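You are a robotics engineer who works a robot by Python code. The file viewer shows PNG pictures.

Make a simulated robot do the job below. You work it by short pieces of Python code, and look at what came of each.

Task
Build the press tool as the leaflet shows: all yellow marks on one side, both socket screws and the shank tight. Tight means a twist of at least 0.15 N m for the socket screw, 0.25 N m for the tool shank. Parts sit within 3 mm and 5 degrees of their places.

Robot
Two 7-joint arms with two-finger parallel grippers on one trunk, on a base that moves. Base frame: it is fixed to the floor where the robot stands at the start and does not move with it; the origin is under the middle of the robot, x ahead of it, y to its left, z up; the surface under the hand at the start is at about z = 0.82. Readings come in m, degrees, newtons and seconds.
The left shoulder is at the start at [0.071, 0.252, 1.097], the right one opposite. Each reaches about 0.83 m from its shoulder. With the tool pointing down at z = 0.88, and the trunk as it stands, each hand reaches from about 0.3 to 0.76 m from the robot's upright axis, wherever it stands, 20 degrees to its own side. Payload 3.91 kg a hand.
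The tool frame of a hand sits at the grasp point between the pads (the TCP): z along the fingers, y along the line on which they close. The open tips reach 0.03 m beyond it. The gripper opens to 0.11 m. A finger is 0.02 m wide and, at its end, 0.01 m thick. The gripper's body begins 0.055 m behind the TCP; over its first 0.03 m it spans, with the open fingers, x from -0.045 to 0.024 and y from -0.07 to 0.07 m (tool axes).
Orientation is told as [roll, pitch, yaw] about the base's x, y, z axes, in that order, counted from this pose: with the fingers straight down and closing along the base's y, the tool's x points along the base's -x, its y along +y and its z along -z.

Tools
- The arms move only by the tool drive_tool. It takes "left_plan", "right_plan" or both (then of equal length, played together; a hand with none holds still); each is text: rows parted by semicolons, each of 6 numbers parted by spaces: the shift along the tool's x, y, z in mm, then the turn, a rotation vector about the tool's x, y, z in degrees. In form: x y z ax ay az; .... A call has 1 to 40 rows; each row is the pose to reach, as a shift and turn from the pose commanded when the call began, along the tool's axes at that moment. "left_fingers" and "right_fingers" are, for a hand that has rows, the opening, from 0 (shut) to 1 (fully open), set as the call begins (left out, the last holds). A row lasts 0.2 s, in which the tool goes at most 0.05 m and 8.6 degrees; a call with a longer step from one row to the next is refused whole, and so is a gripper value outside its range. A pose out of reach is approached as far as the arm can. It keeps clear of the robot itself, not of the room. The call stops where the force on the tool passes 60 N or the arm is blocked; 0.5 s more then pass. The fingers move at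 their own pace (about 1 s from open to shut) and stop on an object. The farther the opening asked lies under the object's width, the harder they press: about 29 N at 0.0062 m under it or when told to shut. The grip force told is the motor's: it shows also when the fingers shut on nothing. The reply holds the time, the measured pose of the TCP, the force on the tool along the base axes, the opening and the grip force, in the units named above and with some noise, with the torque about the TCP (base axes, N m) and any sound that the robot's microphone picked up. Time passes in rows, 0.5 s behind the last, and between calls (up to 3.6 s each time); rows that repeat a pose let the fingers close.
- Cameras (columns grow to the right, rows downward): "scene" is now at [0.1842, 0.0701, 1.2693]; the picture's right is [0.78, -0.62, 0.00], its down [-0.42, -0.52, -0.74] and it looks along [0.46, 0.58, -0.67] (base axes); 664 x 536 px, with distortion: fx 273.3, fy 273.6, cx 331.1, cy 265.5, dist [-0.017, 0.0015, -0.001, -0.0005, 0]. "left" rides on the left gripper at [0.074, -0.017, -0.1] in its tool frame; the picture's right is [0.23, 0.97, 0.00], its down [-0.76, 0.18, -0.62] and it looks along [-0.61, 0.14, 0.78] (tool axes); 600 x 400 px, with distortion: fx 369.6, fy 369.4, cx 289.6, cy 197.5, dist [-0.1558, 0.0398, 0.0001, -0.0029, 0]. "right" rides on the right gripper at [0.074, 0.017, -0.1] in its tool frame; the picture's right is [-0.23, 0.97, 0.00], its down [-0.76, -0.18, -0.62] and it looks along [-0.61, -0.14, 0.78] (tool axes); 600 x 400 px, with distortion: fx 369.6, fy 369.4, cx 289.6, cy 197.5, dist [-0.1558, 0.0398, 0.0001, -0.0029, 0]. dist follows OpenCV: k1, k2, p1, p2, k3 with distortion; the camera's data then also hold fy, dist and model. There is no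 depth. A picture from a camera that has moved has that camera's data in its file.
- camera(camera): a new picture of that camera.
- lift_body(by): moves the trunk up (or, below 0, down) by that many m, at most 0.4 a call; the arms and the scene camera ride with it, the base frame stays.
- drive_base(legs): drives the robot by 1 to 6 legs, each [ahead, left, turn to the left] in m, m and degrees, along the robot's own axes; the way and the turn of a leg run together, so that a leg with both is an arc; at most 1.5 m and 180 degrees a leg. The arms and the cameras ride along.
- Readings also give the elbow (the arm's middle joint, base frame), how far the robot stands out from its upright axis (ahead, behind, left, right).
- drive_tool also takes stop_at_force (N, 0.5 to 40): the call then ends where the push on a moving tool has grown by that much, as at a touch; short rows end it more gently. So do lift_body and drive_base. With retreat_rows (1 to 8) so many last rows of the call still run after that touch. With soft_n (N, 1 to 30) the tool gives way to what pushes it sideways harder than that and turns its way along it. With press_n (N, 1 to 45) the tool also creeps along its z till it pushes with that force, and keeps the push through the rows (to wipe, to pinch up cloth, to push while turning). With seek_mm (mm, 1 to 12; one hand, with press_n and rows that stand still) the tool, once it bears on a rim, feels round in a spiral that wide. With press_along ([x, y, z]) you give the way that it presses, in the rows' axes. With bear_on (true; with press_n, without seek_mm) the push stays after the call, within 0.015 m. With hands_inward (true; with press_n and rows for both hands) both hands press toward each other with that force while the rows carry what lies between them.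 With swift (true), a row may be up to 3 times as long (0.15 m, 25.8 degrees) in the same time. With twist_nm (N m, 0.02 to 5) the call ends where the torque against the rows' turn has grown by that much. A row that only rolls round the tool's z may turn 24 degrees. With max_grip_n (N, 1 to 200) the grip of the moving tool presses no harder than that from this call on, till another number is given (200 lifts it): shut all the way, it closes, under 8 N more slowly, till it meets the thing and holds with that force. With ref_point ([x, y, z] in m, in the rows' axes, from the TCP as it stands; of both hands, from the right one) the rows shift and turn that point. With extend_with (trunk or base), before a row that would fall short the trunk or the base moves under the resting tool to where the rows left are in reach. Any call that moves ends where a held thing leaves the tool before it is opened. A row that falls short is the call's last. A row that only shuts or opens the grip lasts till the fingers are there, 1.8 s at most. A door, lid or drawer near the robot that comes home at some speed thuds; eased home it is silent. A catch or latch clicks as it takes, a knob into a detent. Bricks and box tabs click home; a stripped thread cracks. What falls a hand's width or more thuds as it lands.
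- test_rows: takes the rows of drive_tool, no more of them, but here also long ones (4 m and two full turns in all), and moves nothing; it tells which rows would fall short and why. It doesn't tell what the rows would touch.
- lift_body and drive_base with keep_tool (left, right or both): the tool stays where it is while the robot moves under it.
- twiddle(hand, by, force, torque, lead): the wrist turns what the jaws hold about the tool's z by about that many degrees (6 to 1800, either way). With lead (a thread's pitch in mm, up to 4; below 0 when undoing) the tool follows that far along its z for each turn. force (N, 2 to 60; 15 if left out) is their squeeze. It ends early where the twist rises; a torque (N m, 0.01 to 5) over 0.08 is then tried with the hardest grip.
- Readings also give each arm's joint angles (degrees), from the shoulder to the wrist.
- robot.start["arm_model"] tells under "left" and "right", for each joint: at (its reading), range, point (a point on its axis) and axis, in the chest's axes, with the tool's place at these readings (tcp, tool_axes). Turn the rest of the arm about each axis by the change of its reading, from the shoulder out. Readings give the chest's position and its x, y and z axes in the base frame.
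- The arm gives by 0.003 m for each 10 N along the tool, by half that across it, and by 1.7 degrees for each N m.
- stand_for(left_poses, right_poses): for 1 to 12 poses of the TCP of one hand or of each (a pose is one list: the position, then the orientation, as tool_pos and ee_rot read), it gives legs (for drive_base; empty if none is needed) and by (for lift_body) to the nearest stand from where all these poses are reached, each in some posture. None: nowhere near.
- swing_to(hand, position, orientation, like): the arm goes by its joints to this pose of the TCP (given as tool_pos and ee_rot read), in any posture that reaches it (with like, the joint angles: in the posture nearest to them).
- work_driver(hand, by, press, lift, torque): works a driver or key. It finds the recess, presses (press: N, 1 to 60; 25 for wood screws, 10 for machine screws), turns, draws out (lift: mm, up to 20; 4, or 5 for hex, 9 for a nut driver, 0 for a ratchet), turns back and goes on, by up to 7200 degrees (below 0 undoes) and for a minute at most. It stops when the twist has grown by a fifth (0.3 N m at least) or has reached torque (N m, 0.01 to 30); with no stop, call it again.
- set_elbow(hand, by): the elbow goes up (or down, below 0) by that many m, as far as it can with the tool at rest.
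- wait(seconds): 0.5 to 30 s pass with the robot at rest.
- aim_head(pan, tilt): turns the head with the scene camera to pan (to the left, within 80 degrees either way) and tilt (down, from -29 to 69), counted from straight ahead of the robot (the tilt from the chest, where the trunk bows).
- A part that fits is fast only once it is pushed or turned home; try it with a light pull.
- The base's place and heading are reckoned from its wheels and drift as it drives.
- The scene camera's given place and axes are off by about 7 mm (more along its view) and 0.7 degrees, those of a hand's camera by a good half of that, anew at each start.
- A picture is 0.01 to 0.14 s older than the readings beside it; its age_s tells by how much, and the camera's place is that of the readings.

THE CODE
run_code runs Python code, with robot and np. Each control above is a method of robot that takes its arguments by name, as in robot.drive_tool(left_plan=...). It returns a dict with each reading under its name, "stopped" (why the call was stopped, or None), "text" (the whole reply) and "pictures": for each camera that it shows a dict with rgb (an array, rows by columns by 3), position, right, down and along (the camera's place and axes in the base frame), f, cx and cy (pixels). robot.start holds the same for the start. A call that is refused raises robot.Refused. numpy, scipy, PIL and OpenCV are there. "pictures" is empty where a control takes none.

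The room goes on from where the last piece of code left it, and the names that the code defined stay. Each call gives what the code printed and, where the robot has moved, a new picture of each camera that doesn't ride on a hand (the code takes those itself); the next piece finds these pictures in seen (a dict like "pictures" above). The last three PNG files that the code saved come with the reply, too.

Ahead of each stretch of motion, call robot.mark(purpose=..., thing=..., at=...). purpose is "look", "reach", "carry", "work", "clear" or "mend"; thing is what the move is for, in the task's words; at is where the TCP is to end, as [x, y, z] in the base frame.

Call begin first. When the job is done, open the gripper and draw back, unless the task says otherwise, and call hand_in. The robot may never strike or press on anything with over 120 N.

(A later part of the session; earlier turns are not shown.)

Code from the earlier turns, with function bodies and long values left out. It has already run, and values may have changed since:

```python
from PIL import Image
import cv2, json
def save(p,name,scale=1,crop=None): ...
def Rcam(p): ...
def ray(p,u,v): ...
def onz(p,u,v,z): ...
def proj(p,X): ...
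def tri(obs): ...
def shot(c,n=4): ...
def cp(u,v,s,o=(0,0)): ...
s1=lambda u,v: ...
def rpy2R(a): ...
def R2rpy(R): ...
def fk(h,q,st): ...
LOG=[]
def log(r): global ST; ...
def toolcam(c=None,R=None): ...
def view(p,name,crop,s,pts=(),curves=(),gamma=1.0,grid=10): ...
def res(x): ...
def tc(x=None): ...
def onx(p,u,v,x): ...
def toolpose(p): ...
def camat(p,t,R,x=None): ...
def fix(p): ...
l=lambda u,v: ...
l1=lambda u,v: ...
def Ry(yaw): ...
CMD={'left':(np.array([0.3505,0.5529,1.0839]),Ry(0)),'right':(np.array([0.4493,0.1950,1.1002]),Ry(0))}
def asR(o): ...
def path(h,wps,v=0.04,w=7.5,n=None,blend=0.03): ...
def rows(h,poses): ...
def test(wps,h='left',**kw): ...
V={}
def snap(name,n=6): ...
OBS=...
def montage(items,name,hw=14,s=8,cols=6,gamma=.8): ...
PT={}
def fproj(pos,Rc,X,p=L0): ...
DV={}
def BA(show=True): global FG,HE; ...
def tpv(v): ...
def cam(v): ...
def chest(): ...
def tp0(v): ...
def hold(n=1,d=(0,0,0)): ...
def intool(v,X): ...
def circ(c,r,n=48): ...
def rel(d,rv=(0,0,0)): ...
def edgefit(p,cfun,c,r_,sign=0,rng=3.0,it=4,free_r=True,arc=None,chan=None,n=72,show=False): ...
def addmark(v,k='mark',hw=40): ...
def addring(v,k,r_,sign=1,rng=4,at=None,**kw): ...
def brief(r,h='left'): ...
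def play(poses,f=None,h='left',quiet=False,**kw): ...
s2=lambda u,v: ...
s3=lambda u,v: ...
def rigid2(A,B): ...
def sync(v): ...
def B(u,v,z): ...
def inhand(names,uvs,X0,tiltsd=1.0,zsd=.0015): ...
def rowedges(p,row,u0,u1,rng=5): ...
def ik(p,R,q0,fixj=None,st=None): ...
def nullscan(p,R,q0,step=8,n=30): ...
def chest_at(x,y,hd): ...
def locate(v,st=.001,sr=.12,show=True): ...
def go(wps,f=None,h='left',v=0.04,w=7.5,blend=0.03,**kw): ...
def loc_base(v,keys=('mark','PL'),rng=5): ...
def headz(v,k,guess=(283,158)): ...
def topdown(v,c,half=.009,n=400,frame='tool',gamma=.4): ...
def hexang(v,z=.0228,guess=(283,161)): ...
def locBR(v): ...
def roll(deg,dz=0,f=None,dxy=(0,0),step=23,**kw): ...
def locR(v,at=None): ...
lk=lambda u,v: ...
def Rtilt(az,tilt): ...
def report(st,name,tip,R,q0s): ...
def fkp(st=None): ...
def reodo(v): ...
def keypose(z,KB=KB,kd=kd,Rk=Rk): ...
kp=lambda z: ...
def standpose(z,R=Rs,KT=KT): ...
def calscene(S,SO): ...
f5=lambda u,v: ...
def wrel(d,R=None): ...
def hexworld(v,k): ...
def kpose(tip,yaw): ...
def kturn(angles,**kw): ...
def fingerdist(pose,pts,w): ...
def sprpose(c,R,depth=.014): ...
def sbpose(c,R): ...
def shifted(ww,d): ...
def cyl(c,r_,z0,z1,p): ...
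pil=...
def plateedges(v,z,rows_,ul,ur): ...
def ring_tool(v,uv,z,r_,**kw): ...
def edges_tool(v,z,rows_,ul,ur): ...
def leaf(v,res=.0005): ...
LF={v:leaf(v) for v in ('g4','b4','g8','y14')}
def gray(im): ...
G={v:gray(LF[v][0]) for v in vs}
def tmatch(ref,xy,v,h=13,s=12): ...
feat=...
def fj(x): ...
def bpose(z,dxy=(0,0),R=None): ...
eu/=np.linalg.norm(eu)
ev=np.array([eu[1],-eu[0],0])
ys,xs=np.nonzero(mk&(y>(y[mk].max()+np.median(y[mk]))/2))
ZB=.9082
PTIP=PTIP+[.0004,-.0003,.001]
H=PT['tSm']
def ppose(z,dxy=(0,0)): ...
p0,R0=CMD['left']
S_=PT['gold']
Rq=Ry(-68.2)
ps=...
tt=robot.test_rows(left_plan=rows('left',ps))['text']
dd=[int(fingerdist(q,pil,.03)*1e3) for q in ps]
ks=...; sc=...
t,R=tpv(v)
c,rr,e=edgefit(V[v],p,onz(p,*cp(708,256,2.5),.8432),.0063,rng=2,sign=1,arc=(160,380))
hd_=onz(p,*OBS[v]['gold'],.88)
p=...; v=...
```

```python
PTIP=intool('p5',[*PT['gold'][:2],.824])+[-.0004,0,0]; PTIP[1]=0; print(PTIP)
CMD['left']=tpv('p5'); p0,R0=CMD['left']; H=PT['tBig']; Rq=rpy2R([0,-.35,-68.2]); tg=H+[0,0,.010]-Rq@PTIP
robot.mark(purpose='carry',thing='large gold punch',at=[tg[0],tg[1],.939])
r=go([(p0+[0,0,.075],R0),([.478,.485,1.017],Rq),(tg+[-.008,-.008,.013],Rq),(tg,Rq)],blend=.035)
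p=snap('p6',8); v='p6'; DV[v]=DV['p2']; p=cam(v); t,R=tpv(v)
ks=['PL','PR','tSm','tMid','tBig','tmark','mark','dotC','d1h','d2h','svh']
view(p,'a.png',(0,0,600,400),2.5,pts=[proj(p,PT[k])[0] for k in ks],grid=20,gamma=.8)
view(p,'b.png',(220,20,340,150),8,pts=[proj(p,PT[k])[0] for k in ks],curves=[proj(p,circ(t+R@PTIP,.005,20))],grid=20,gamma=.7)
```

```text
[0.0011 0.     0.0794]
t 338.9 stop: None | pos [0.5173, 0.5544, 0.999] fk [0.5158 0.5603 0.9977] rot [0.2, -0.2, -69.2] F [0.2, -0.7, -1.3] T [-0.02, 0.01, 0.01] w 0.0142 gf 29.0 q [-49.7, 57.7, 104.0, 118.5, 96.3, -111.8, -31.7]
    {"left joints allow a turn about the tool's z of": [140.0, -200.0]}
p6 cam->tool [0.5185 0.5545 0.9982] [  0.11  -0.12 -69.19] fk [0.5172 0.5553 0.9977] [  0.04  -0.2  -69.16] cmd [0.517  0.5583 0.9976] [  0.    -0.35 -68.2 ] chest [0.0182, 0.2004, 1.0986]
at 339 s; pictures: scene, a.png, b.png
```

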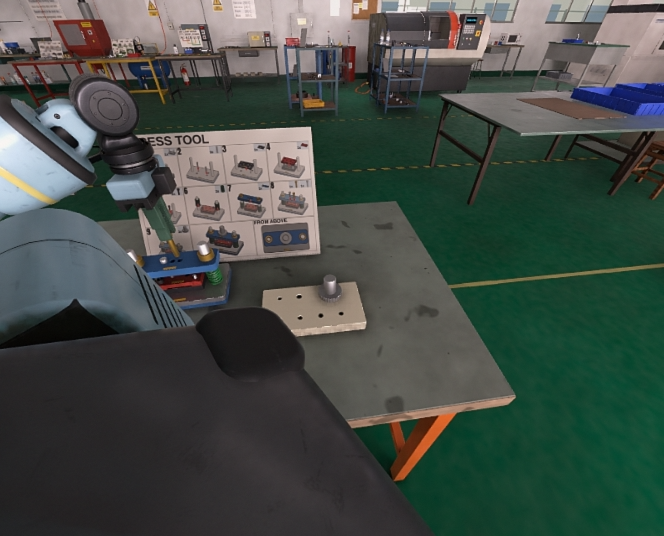

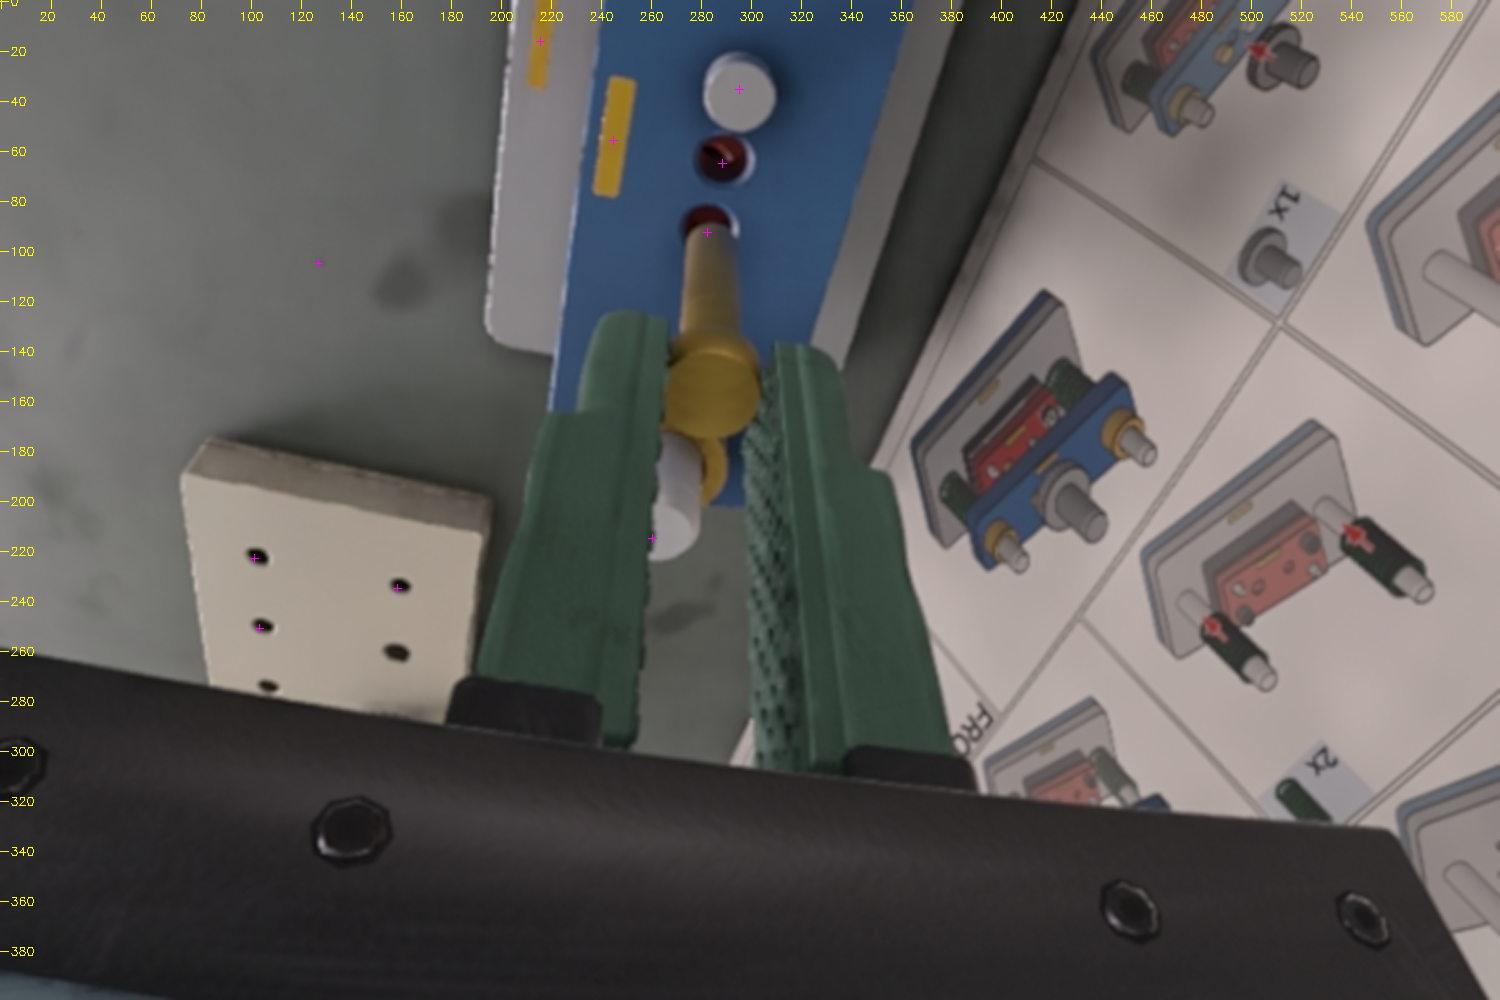

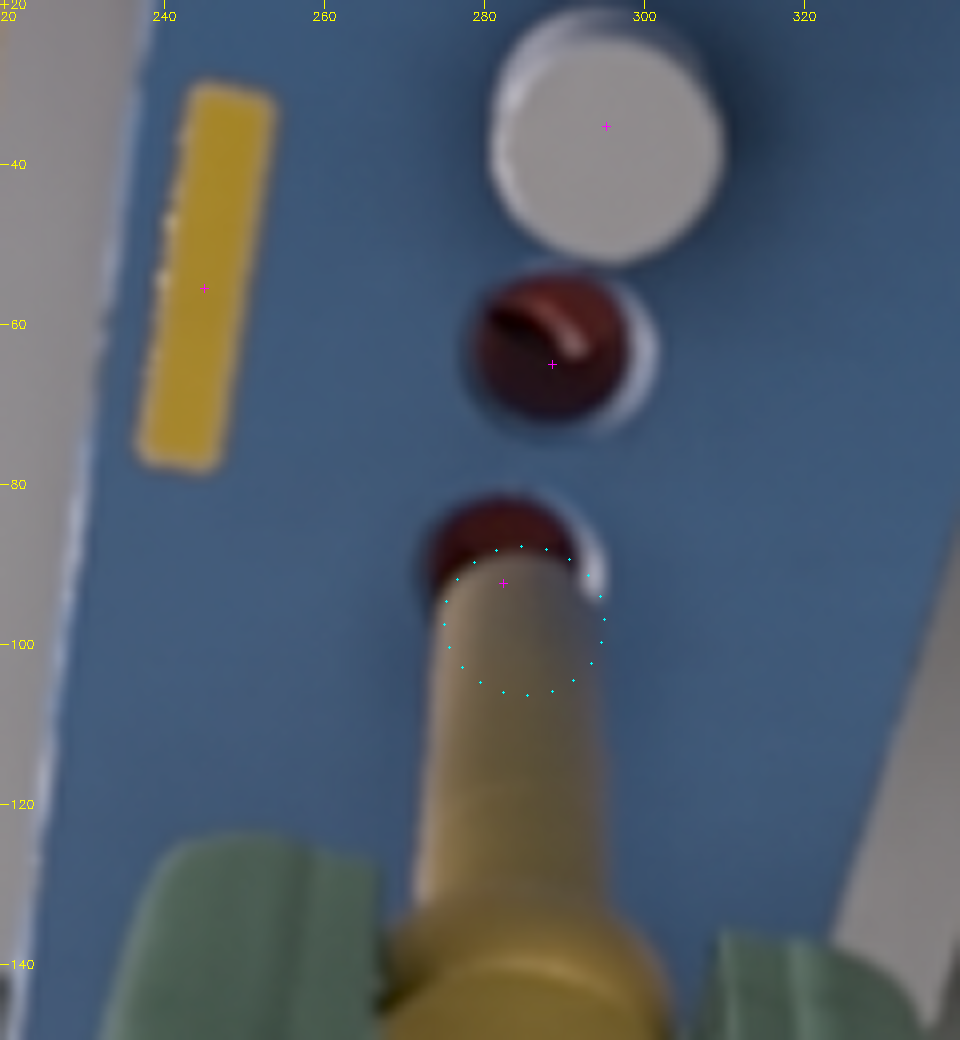

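```python
def addleaf(v,step=2):
    LF[v]=leaf(v); G[v]=gray(LF[v][0])
    for i,xy in enumerate(feat):
        if 'lf%d'%i in PT and i%step==0:
            q=tmatch('b4',xy,v)
            if q: OBS.setdefault(v,{})['lf%d'%i]=q
def addtmark(v):
    p=cam(v); im=p['rgb'].astype(float); y=(im[...,0]+im[...,1])/2-im[...,2]; mk=np.zeros(y.shape,np.uint8)
    cv2.fillConvexPoly(mk,proj(p,[PT['tmark']+eu*a+ev*b for a,b in((-.016,-.005),(.016,-.005),(.016,.007),(-.016,.007))]).round().astype(np.int32),1); mk=mk>0
    ys,xs=np.nonzero(mk&(y>(np.percentile(y[mk],95)+np.percentile(y[mk],20))/2)); X=np.array([onz(p,a,b,ZB) for a,b in zip(xs,ys)]).mean(0); OBS.setdefault(v,{})['tmark']=tuple(proj(p,X)[0])
v='p6'
addring(v,'d1h',.0042,sign=0,at=cp(257,556,2.5),rng=2); addring(v,'d2h',.0042,sign=0,at=cp(263,626,2.5),rng=2); addring(v,'svh',.0042,sign=0,at=cp(400,585,2.5),rng=2); addleaf(v); addtmark(v)
PT['hSv']=PT['tSm']+[0,0,.007]; addring(v,'hSv',.0062,sign=-1,at=cp(612,150,8,(220,20)),rng=2,arc=(-10,190))
locate(v,.002,.25); p=cam(v); t,R=tpv(v); print(t,R2rpy(R))
hm=edgefit(V[v],p,PT['tMid']-[0,0,.0012],.005,rng=2,sign=1,arc=(-10,190)); print('mid',hm,PT['tMid'])
PTIP=PTIP+[-.0002,-.0004,0]; print('tip',t+R@PTIP,H)
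if np.linalg.norm((t+R@PTIP-H)[:2])<.003 and np.linalg.norm((hm[0]-PT['tMid'])[:2])<.0008:
    CMD['left']=(t,R); Rq=R
    r=play([ppose(z) for z in [.913,.910,.908,.906,.904,.901]+list(np.arange(.897,.866,-.0048))+[.865,.862,.860,.8585,.857,.8555]],stop_at_force=6)
    p=snap('p7',6); v='p7'; DV[v]=DV['p6']; p=cam(v); t,R=tpv(v); print(t,t+R@PTIP)
    view(p,'a.png',(0,0,600,400),2.5,pts=[proj(p,PT[k])[0] for k in ks],grid=20,gamma=.8)
    sc=shot('scene',6); view(sc,'b.png',(110,200,250,320),8,grid=20,gamma=.8)
```

```text
p6 d1h [102.79 222.05] r 4.04 e 0.1
p6 d2h [104.76 249.77] r 4.11 e 0.1
p6 svh [159.76 233.73] r 3.63 e 0.09
p6 hSv [295.31  37.94] r 6.57 e 0.1
locate p6 [ 1.94 -0.65  0.16] [-0.04  0.02 -0.29] {'d1h': [-0.2, -0.2], 'd2h': [-0.1, -0.1], 'svh': [-0.1, -0.2], 'lf0': [-0.1, -0.1], 'lf2': [-0.1, -0.1], 'lf4': [-0.1, -0.0], 'lf6': [0.0, -0.1], 'lf8': [0.0, -0.1], 'lf10': [0.1, -0.1], 'lf12': [0.3, 0.7], 'lf14': [-0.1, -0.0], 'lf16': [-0.1, -0.2], 'tmark': [0.2, 0.3], 'hSv': [0.0, 0.1]}
[0.5177 0.5597 0.9979] [  0.0057  -0.2293 -68.8343]
mid (array([0.5115, 0.5727, 0.907 ]), np.float64(0.0049075253148887655), 0.010846921352954916) [0.5112 0.5728 0.9082]
tip [0.5171 0.5601 0.9185] [0.5168 0.5589 0.9082]
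t 342.9 stop: stopped in row 18 (left hand): the force on the tool changed by as much as was asked; the commanded pose now lies on the row's line, as far along as the tool got | pos [0.5179, 0.5534, 0.9406] fk [0.5157 0.5588 0.9401] rot [-0.1, -0.1, -69.3] F [-0.9, 0.4, 0.5] T [0.02, 0.03, 0.02] w 0.0147 gf 28.6 q [-49.2, 54.8, 93.3, 120.9, 91.1, -103.1, -32.8]
    {"left joints allow a turn about the tool's z of": [130.0, -200.0]}
p7 cam->tool [0.519  0.5523 0.9403] [ -0.18   0.01 -69.33] fk [0.5171 0.5538 0.9401] [ -0.18  -0.05 -69.15] cmd [0.5157 0.5588 0.9401] [  0.01  -0.23 -68.83] chest [0.0181, 0.2004, 1.0986]
[0.5177 0.5581 0.9403] [0.5167 0.5587 0.8609]
at 343 s; pictures: scene, a.png, b.png
```

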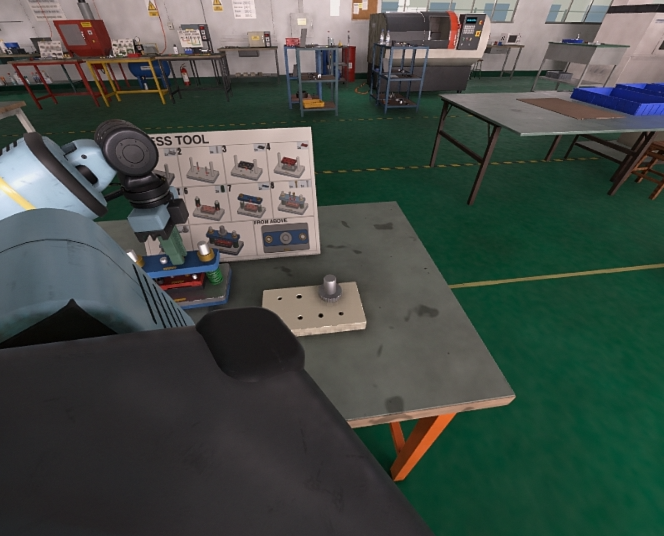

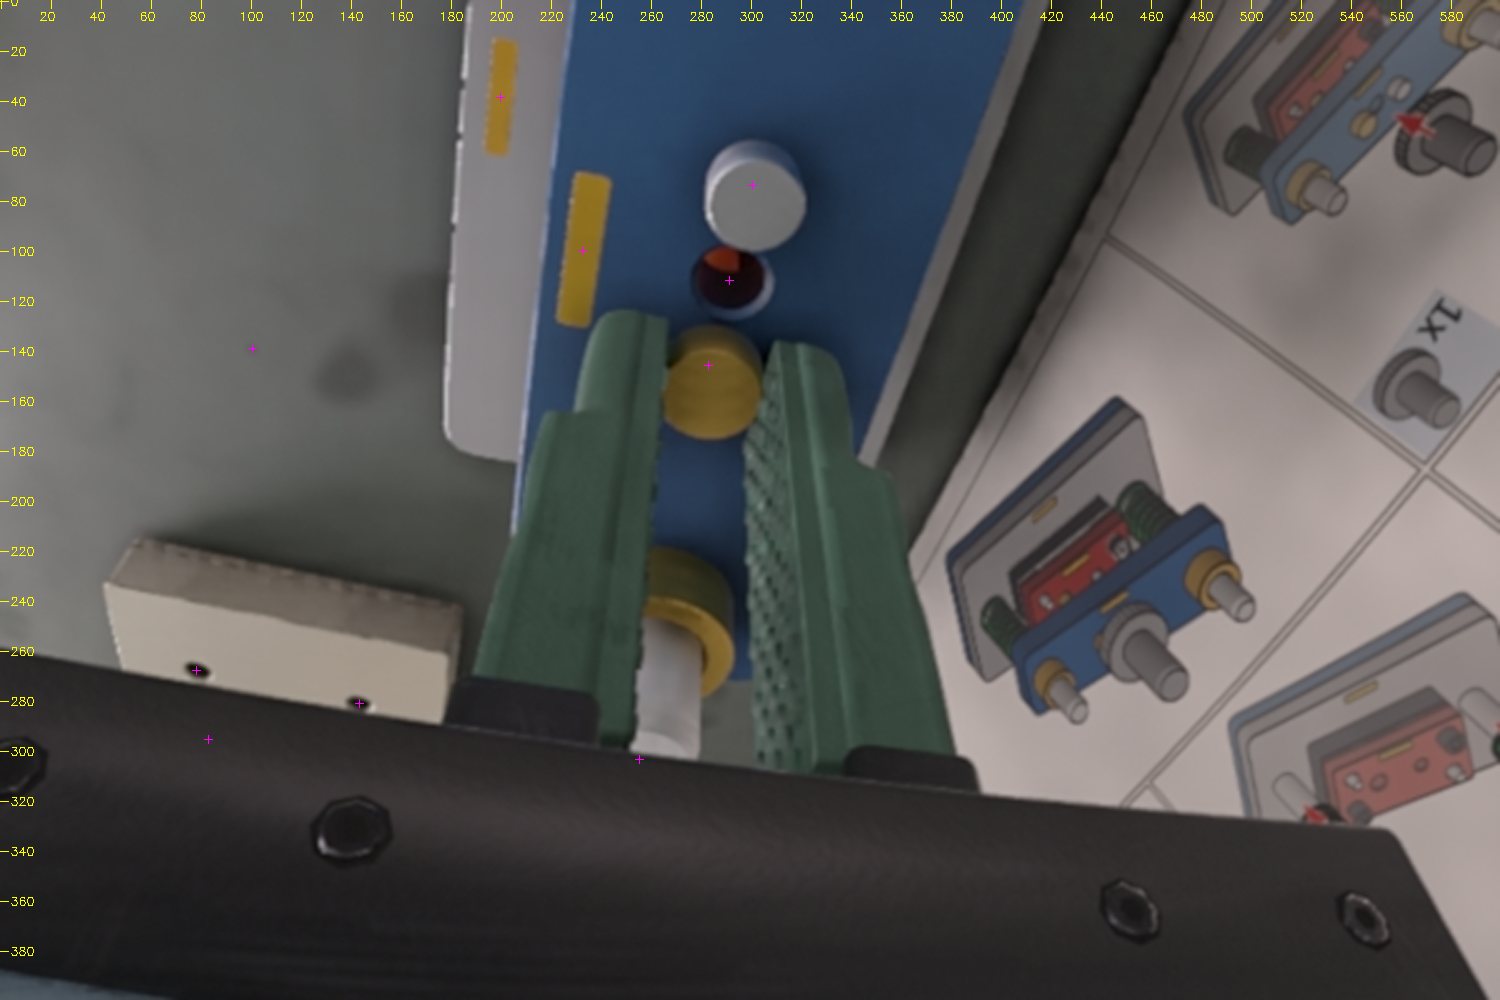

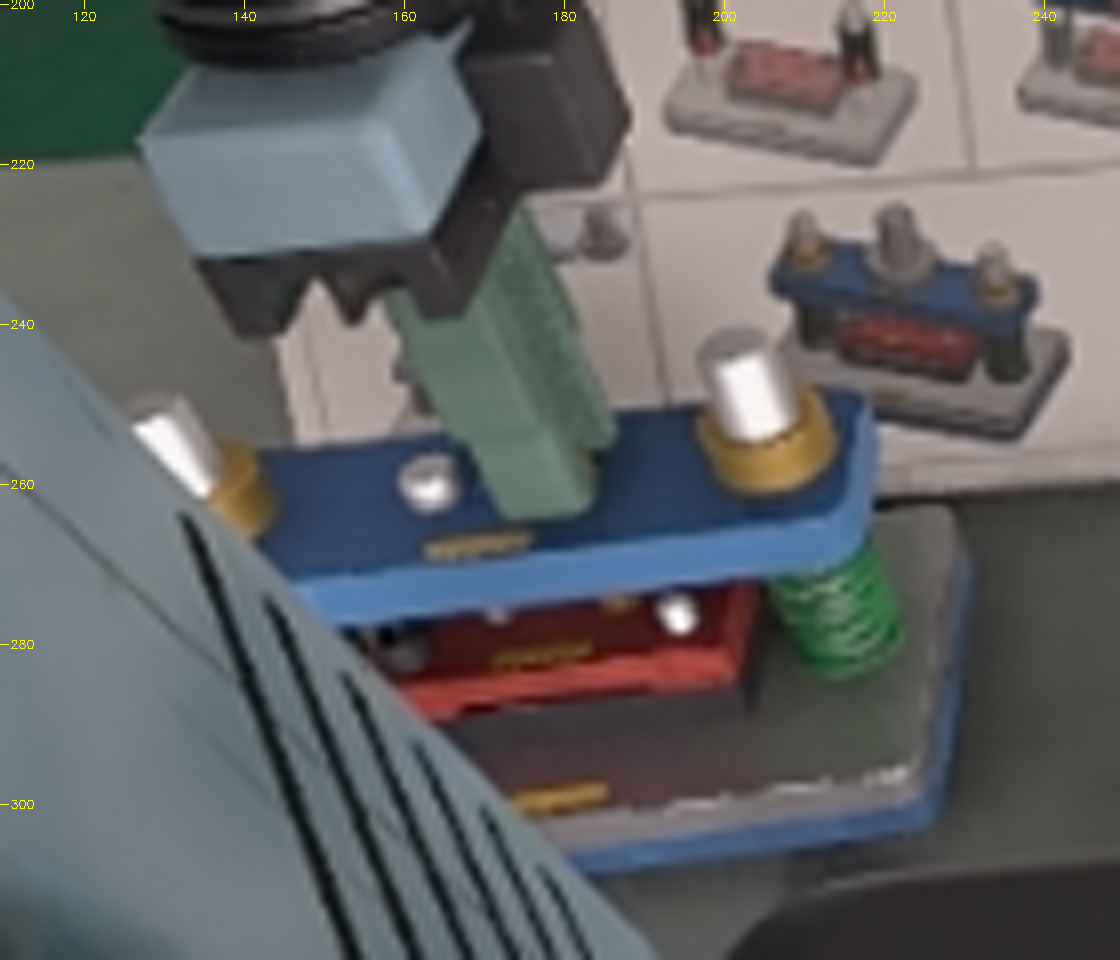

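```python
for st in LOG:
    if 70<st['clock']<137: print(st['clock'],st['left_tool_pos'],st['left_ee_rot'][2],st['left_force'],st['left_torque'][2],st['left_grip_width'],st['left_joint angles'][6],st['text'][st['text'].find('head pan')+25:][:250])
ims=[]
for v,cr,sc_ in (('y7',(150,0,280,120),4),('y17',(440,0,570,120),4),('p0',(180,190,310,310),4),('p4',(190,155,320,275),4),('y8',(460,0,590,120),4),('g5',(160,150,290,270),4)):
    p=cam(v); cur=[proj(p,circ([*PT['shank'][:2],z],r_,60)) for z,r_ in ((.8432,.024),(.8532,.024),(.8532,.012),(.887,.011))]
    ims.append(view(p,None,cr,sc_,curves=cur,grid=20))
Image.fromarray(np.vstack([np.hstack(ims[:3]),np.hstack(ims[3:])])).save('a.png')
```

```text
83.7 [0.4876, 0.5961, 0.9066] -45.6 [0.1, 0.5, 0.3] 0.02 0.0201 -31.3 .1]
fingers rolled: 360.0
strokes: 4
84.2 [0.4856, 0.5961, 0.9043] -45.6 [0.0, 0.4, 0.6] 0.01 0.0201 -30.9 .1]
136.6 [0.4879, 0.5965, 0.8988] -46.0 [0.3, 0.7, -0.8] -0.01 0.0201 -32.4 .1]
fingers rolled: 1260.0
strokes: 9
at 343 s; pictures: a.png
```

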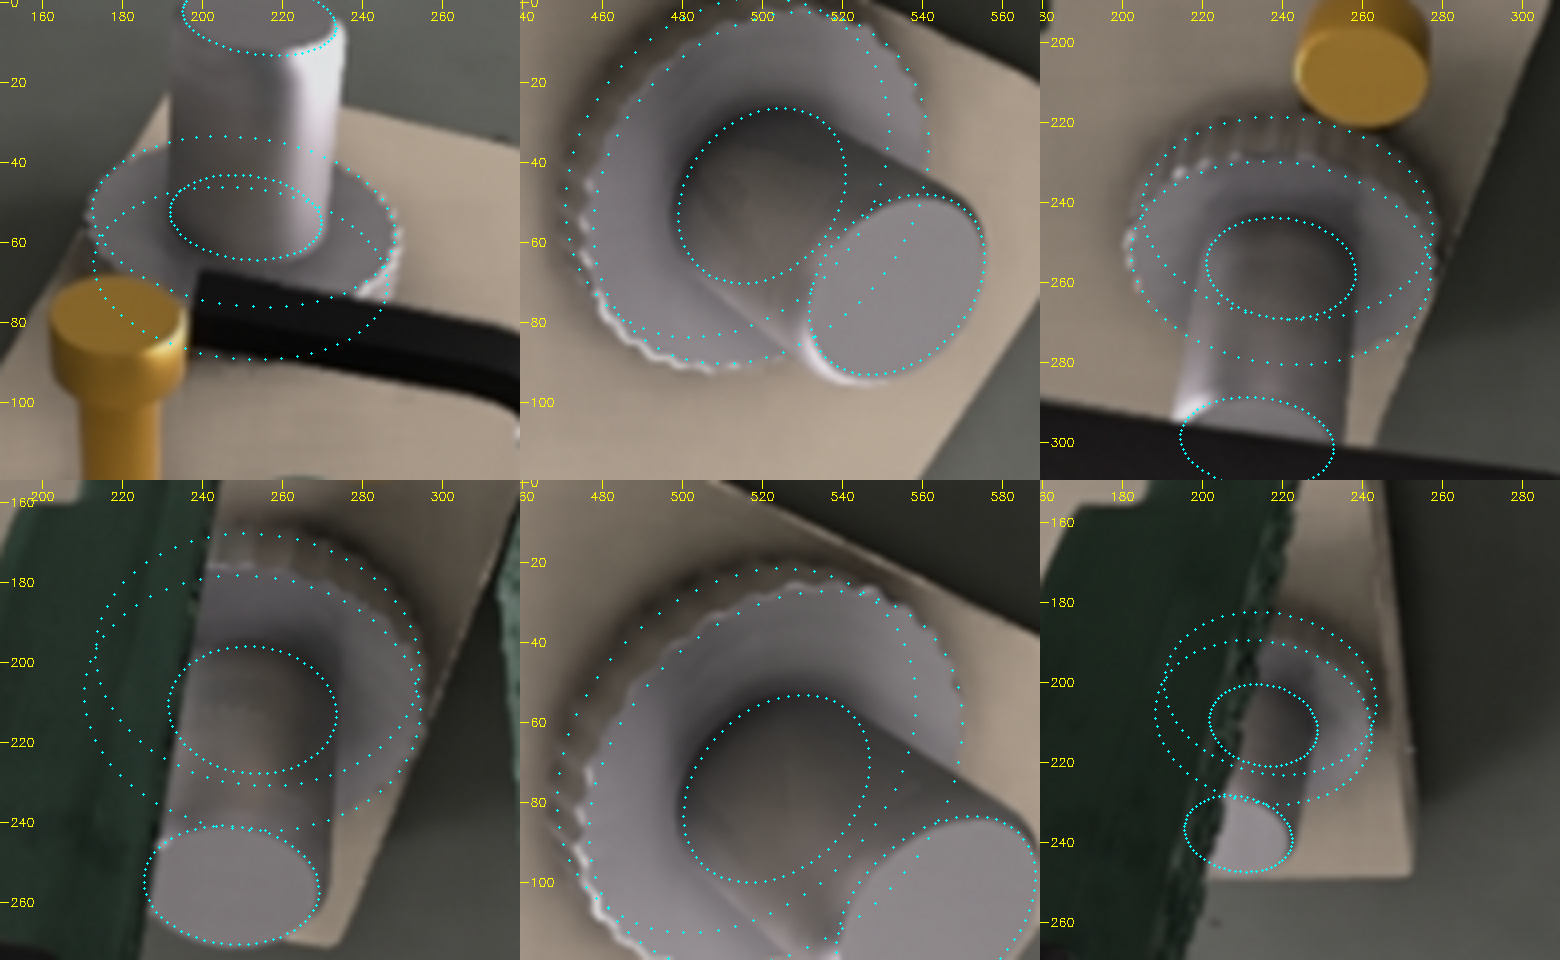

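```python
CMD['left']=tpv('p7'); p0,R0=CMD['left']; S_=PT['shank']; Rq=Ry(55)
robot.mark(purpose='reach',thing='tool shank',at=[S_[0],S_[1],.8745])
ps=hold(1)+path('left',[([p0[0],p0[1],1.0],Ry(-62)),([.52,.42,1.0],Ry(-10)),([S_[0],S_[1],.955],Ry(48)),([S_[0],S_[1],.90],Rq)],blend=.03,w=8.3)
H=PT['tMid']
tt=robot.test_rows(left_plan=rows('left',ps+[(np.array([S_[0],S_[1],.8745]),Rq),(np.array([S_[0],S_[1],.95]),Rq),(np.array([.52,.45,1.015]),Ry(95)),(np.array([H[0],H[1],1.01]),Ry(118)),(np.array([H[0],H[1],.95]),Ry(118))]))['text']; print(len(ps),tt)
dd=[int(fingerdist(q,pil,.062)*1e3) for q in ps]; print(dd)
stem=[np.array([S_[0]+.012*np.cos(a),S_[1]+.012*np.sin(a),.887]) for a in np.arange(0,6.3,.5)]; d2=[int(fingerdist(q,stem,.062)*1e3) for q in ps]; print(d2)
if 'every' in tt and min(dd)>12 and min(d2)>12:
    r=play(ps,f=.56)
    p=snap('k_0',6); v='k_0'; DV[v]=DV['p6']*.6; p=cam(v)
    ks=['shank','d1h','d2h','svh']
    cur=[proj(p,circ([*PT['shank'][:2],z],r_,60)) for z,r_ in ((.8532,.024),(.887,.011))]
    view(p,'a.png',(0,0,600,400),2.5,pts=[proj(p,PT[k])[0] for k in ks],curves=cur,grid=20,gamma=.9)
    sc=shot('scene',6); view(sc,'b.png',(110,200,250,320),8,grid=20,gamma=.8)
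```

```text
20 left hand would fall short: row 24, 25 (row 24: joint 6, 7 at its end (1 is at the shoulder); short by 0.012 m and 32.0 degrees; another posture of the arm reaches the last pose; with extend_with the robot looks for a place from which the rows are in reach)
[41, 40, 40, 38, 34, 26, 25, 25, 30, 45, 62, 82, 104, 123, 134, 150, 164, 174, 172, 172]
[262, 265, 275, 267, 249, 226, 204, 183, 163, 143, 123, 102, 82, 65, 53, 47, 41, 27, 19, 19]
at 343 s; pictures: scene
```

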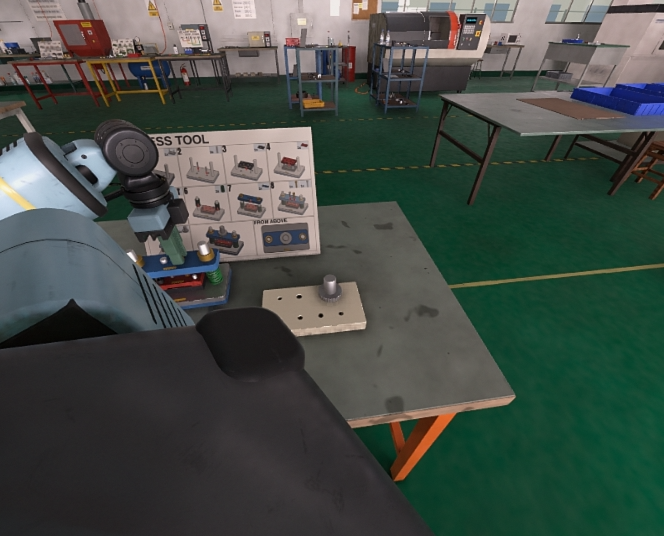

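```python
for yp in (55,35):
  Rq=Ry(yp)
  ps=hold(1)+path('left',[([p0[0],p0[1],1.0],Ry(-62)),([.52,.42,1.0],Ry(-15)),([S_[0],S_[1],.955],Ry(yp-7)),([S_[0],S_[1],.90],Rq)],blend=.03,w=8.3)
  for yh in (118,105,90):
    ex=[(np.array([S_[0],S_[1],.8745]),Rq),(np.array([S_[0],S_[1],.94]),Rq),(np.array([.46,.5,.985]),Ry(yh-15)),(np.array([H[0],H[1],.985]),Ry(yh)),(np.array([H[0],H[1],.955]),Ry(yh)),(np.array([H[0],H[1],.955]),Ry(yh-140)),(np.array([H[0],H[1],.955]),Ry(yh-280))]
    print(yp,yh,len(ps),robot.test_rows(left_plan=rows('left',ps+ex))['text'][:170])
```

```text
55 118 20 left hand would fall short: row 24, 25, 26 (row 24: joint 6, 7 at its end (1 is at the shoulder); short by 0.009 m and 33.0 degrees; another posture of the arm reaches th
55 105 20 every row is in reach
55 90 20 every row is in reach
35 118 17 left hand would fall short: row 21, 22, 23 (row 21: joint 6, 7 at its end (1 is at the shoulder); short by 0.009 m and 33.0 degrees; another posture of the arm reaches th
35 105 17 every row is in reach
35 90 17 every row is in reach
at 343 s; pictures: scene
```

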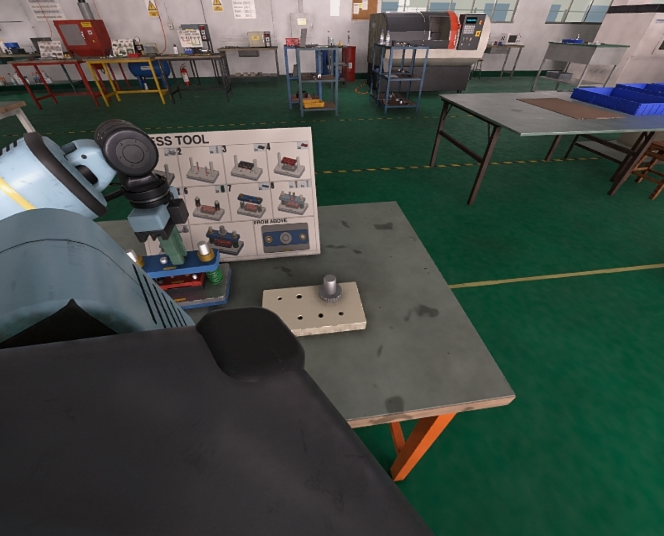

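```python
dd=[int(fingerdist(q,pil,.062)*1e3) for q in ps]; d2=[int(fingerdist(q,stem,.062)*1e3) for q in ps]; print(min(dd),min(d2),R2rpy(ps[-1][1]))
if min(dd)>12 and min(d2)>12:
    r=play(ps,f=.56)
    p=snap('k_0',6); v='k_0'; DV[v]=DV['p6']*.6; p=cam(v)
    ks=['shank','d1h','d2h','svh']
    cur=[proj(p,circ([*PT['shank'][:2],z],r_,60)) for z,r_ in ((.8532,.024),(.887,.011))]
    view(p,'a.png',(0,0,600,400),2.5,pts=[proj(p,PT[k])[0] for k in ks],curves=cur,grid=20,gamma=.9)
    sc=shot('scene',6); view(sc,'b.png',(110,200,250,320),8,grid=20,gamma=.8)
```

```text
25 19 [ 0.  0. 35.]
t 347.2 stop: None | pos [0.5447, 0.2448, 0.8997] fk [0.5473 0.2529 0.9   ] rot [-0.2, -0.1, 34.7] F [0.8, 0.0, 0.0] T [0.01, 0.0, 0.02] w 0.061 gf 0.1 q [-51.1, 104.1, 79.9, 119.8, 90.8, -87.3, 119.0]
    {"left joints allow a turn about the tool's z of": [290.0, -50.0]}
k_0 cam->tool [0.5449 0.2443 0.9002] [-0.28 -0.01 34.51] fk [0.5454 0.2476 0.9   ] [-0.18 -0.06 34.63] cmd [0.5451 0.252  0.9   ] [ 0.  0. 35.] chest [0.019, 0.2025, 1.1021]
at 347 s; pictures: scene, a.png, b.png
```

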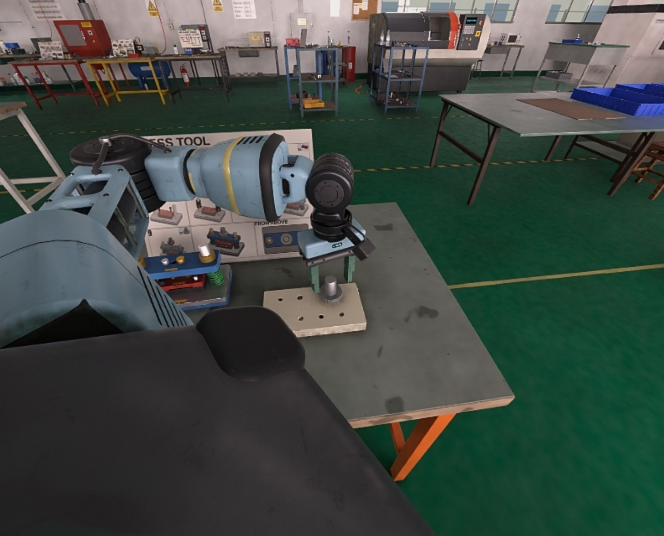

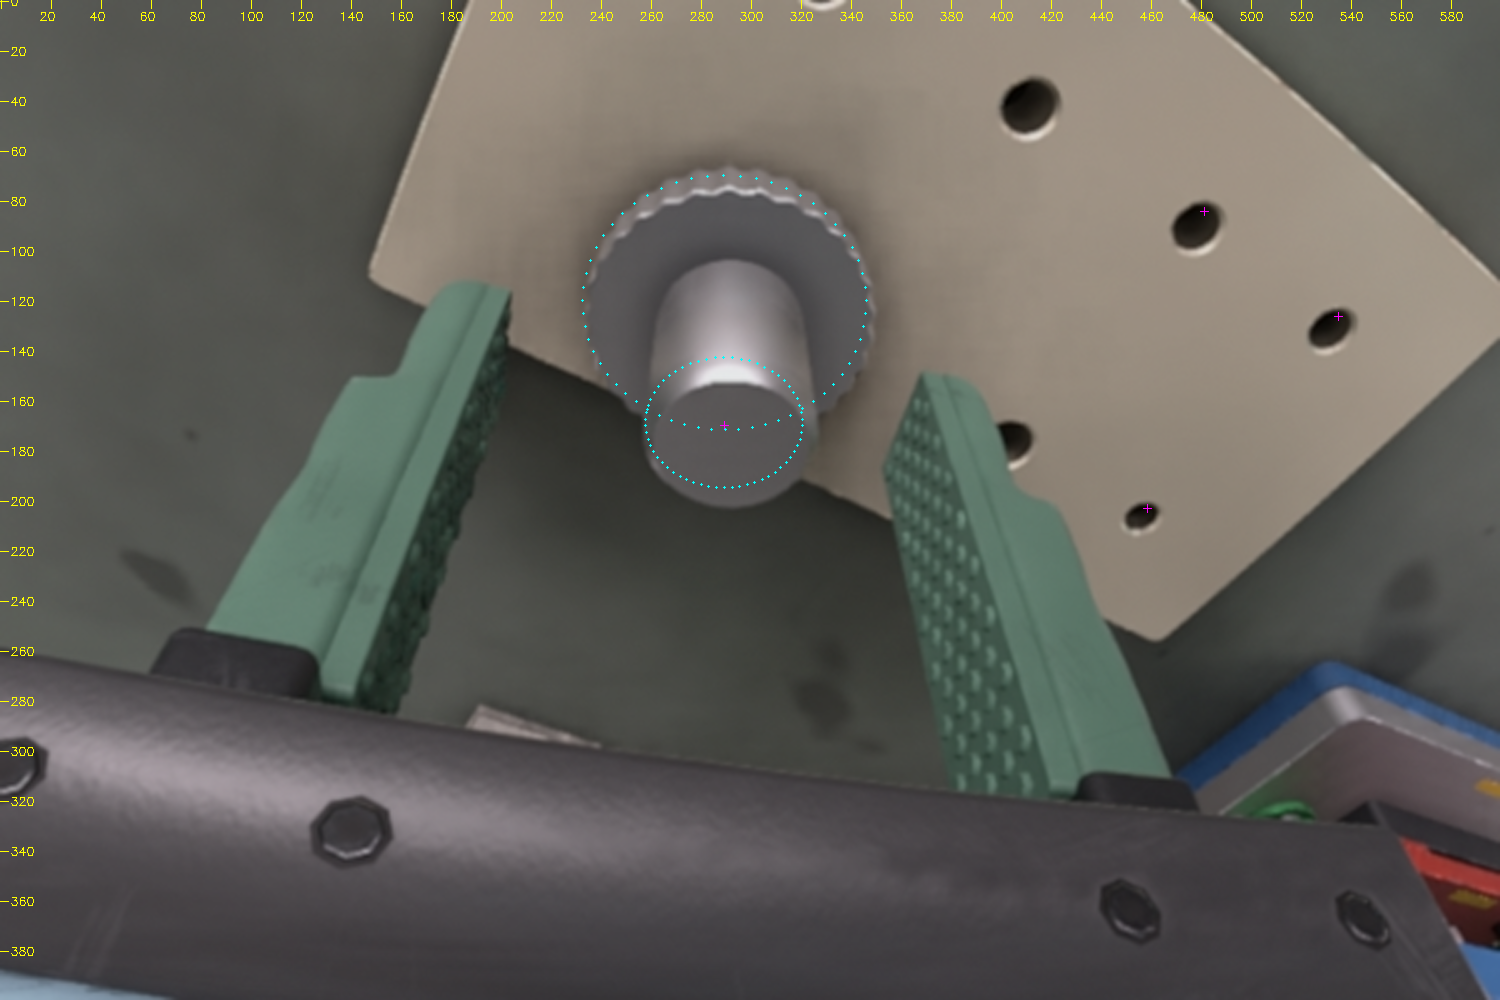

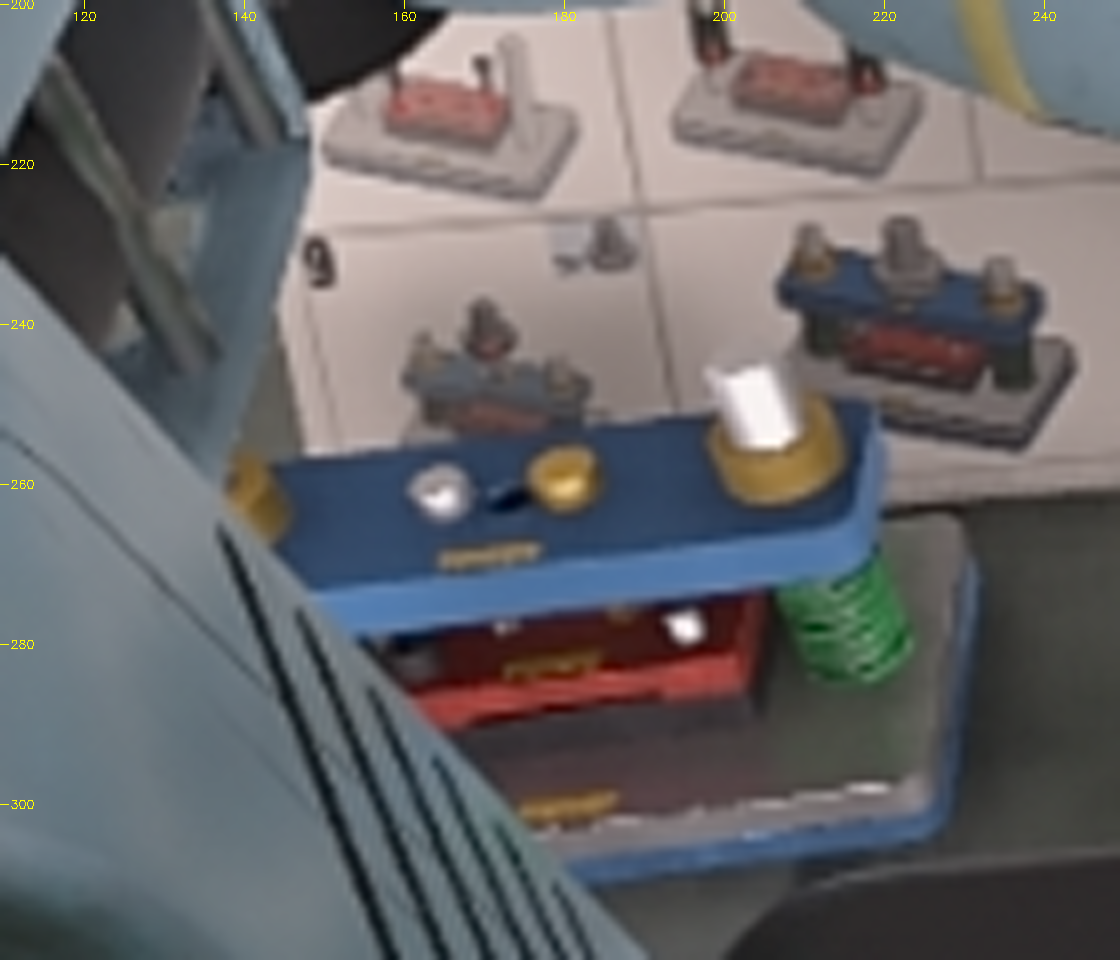

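```python
v='k_0'
addring(v,'d1h',.0042,sign=1,at=cp(1330,329,2.5),rng=2); addring(v,'d2h',.0042,sign=1,at=cp(1196,226,2.5),rng=2); addring(v,'svh',.0038,sign=1,at=cp(1141,516,2.5),rng=2); addring(v,'shank',.011,sign=0,at=cp(731,444,2.5),rng=2)
locate(v,.002,.2); p=cam(v); t,R=tpv(v); print(t,R2rpy(R))
fl=edgefit(V[v],p,[*PT['shank'][:2],.8532],.024,rng=2,arc=(150,390)); st_=edgefit(V[v],p,[*PT['shank'][:2],.8532],.012,rng=2,arc=(200,340),free_r=False); print(fl,st_,onz(p,*OBS[v]['shank'],.887))
c=(fl[0]+st_[0]+onz(p,*OBS[v]['shank'],.887))/3
if np.linalg.norm((c-PT['shank'])[:2])<.001:
    CMD['left']=(t,R); Rq=Ry(R2rpy(R)[2])
    r=go([([c[0],c[1],.89],Rq),([c[0],c[1],.8745],Rq)],v=.01,blend=.004)
    r=play(hold(1),f=0)
    p=snap('k_1',6); v='k_1'; DV[v]=DV['k_0']; p=cam(v); print(tpv(v)[0],intool(v,[c[0],c[1],.8432]))
    cur=[proj(p,circ([*c[:2],z],r_,60)) for z,r_ in ((.8532,.024),(.8532,.012),(.887,.011))]
    view(p,'a.png',(0,0,600,400),2.5,pts=[proj(p,PT[k])[0] for k in ks],curves=cur,grid=20,gamma=.9)
```

```text
k_0 d1h [531.51 131.13] r 4.33 e 0.1
k_0 d2h [478.01  90.11] r 4.41 e 0.1
k_0 svh [456.06 206.03] r 3.72 e 0.1
k_0 shank [291.93 178.6 ] r 11.1 e 0.21
locate k_0 [-0.91 -4.09  0.66] [ 0.49  0.28 -0.32] {'d1h': [-0.3, -0.1], 'd2h': [0.6, 0.6], 'svh': [0.3, 0.2], 'shank': [-0.5, -0.5]}
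[0.5464 0.2488 0.9006] [ 0.3833 -0.1112 34.9273]
(array([0.5445, 0.2518, 0.8532]), np.float64(0.02437417767876358), 0.4454159443611232) (array([0.5438, 0.2512, 0.8532]), 0.012, 0.09823930236505439) [0.5451 0.2522 0.887 ]
t 348.6 stop: None | pos [0.5429, 0.2487, 0.8747] fk [0.5439 0.2538 0.8745] rot [-0.7, 0.1, 34.4] F [0.1, -0.5, -0.4] T [-0.03, 0.03, 0.0] w 0.061 gf 0.1 q [-46.2, 103.7, 70.5, 120.6, 89.1, -82.1, 119.0]
    {"left joints allow a turn about the tool's z of": [290.0, -50.0]}
t 349.6 stop: None | pos [0.5429, 0.2488, 0.8745] fk [0.5439 0.2537 0.8746] rot [-0.7, 0.1, 34.4] F [-0.2, -1.3, 0.7] T [-0.01, 0.03, 0.01] w 0.0489 gf 29.2 q [-46.3, 103.7, 70.6, 120.6, 89.1, -82.1, 119.1]
    {'left_mean force': [0.2, -0.01, -0.13], 'right_mean force': [-0.11, -0.27, 0.26], "left joints allow a turn about the tool's z of": [290.0, -50.0]}
k_1 cam->tool [0.543  0.2482 0.8739] [-0.67  0.2  34.46] fk [0.5419 0.2485 0.8746] [-0.68  0.13 34.58] cmd [0.5444 0.2517 0.8745] [ 0.    0.   34.93] chest [0.018, 0.1999, 1.0993]
[0.5429 0.2497 0.8753] [-0.0025  0.0009  0.032 ]
at 350 s; pictures: scene, a.png
```

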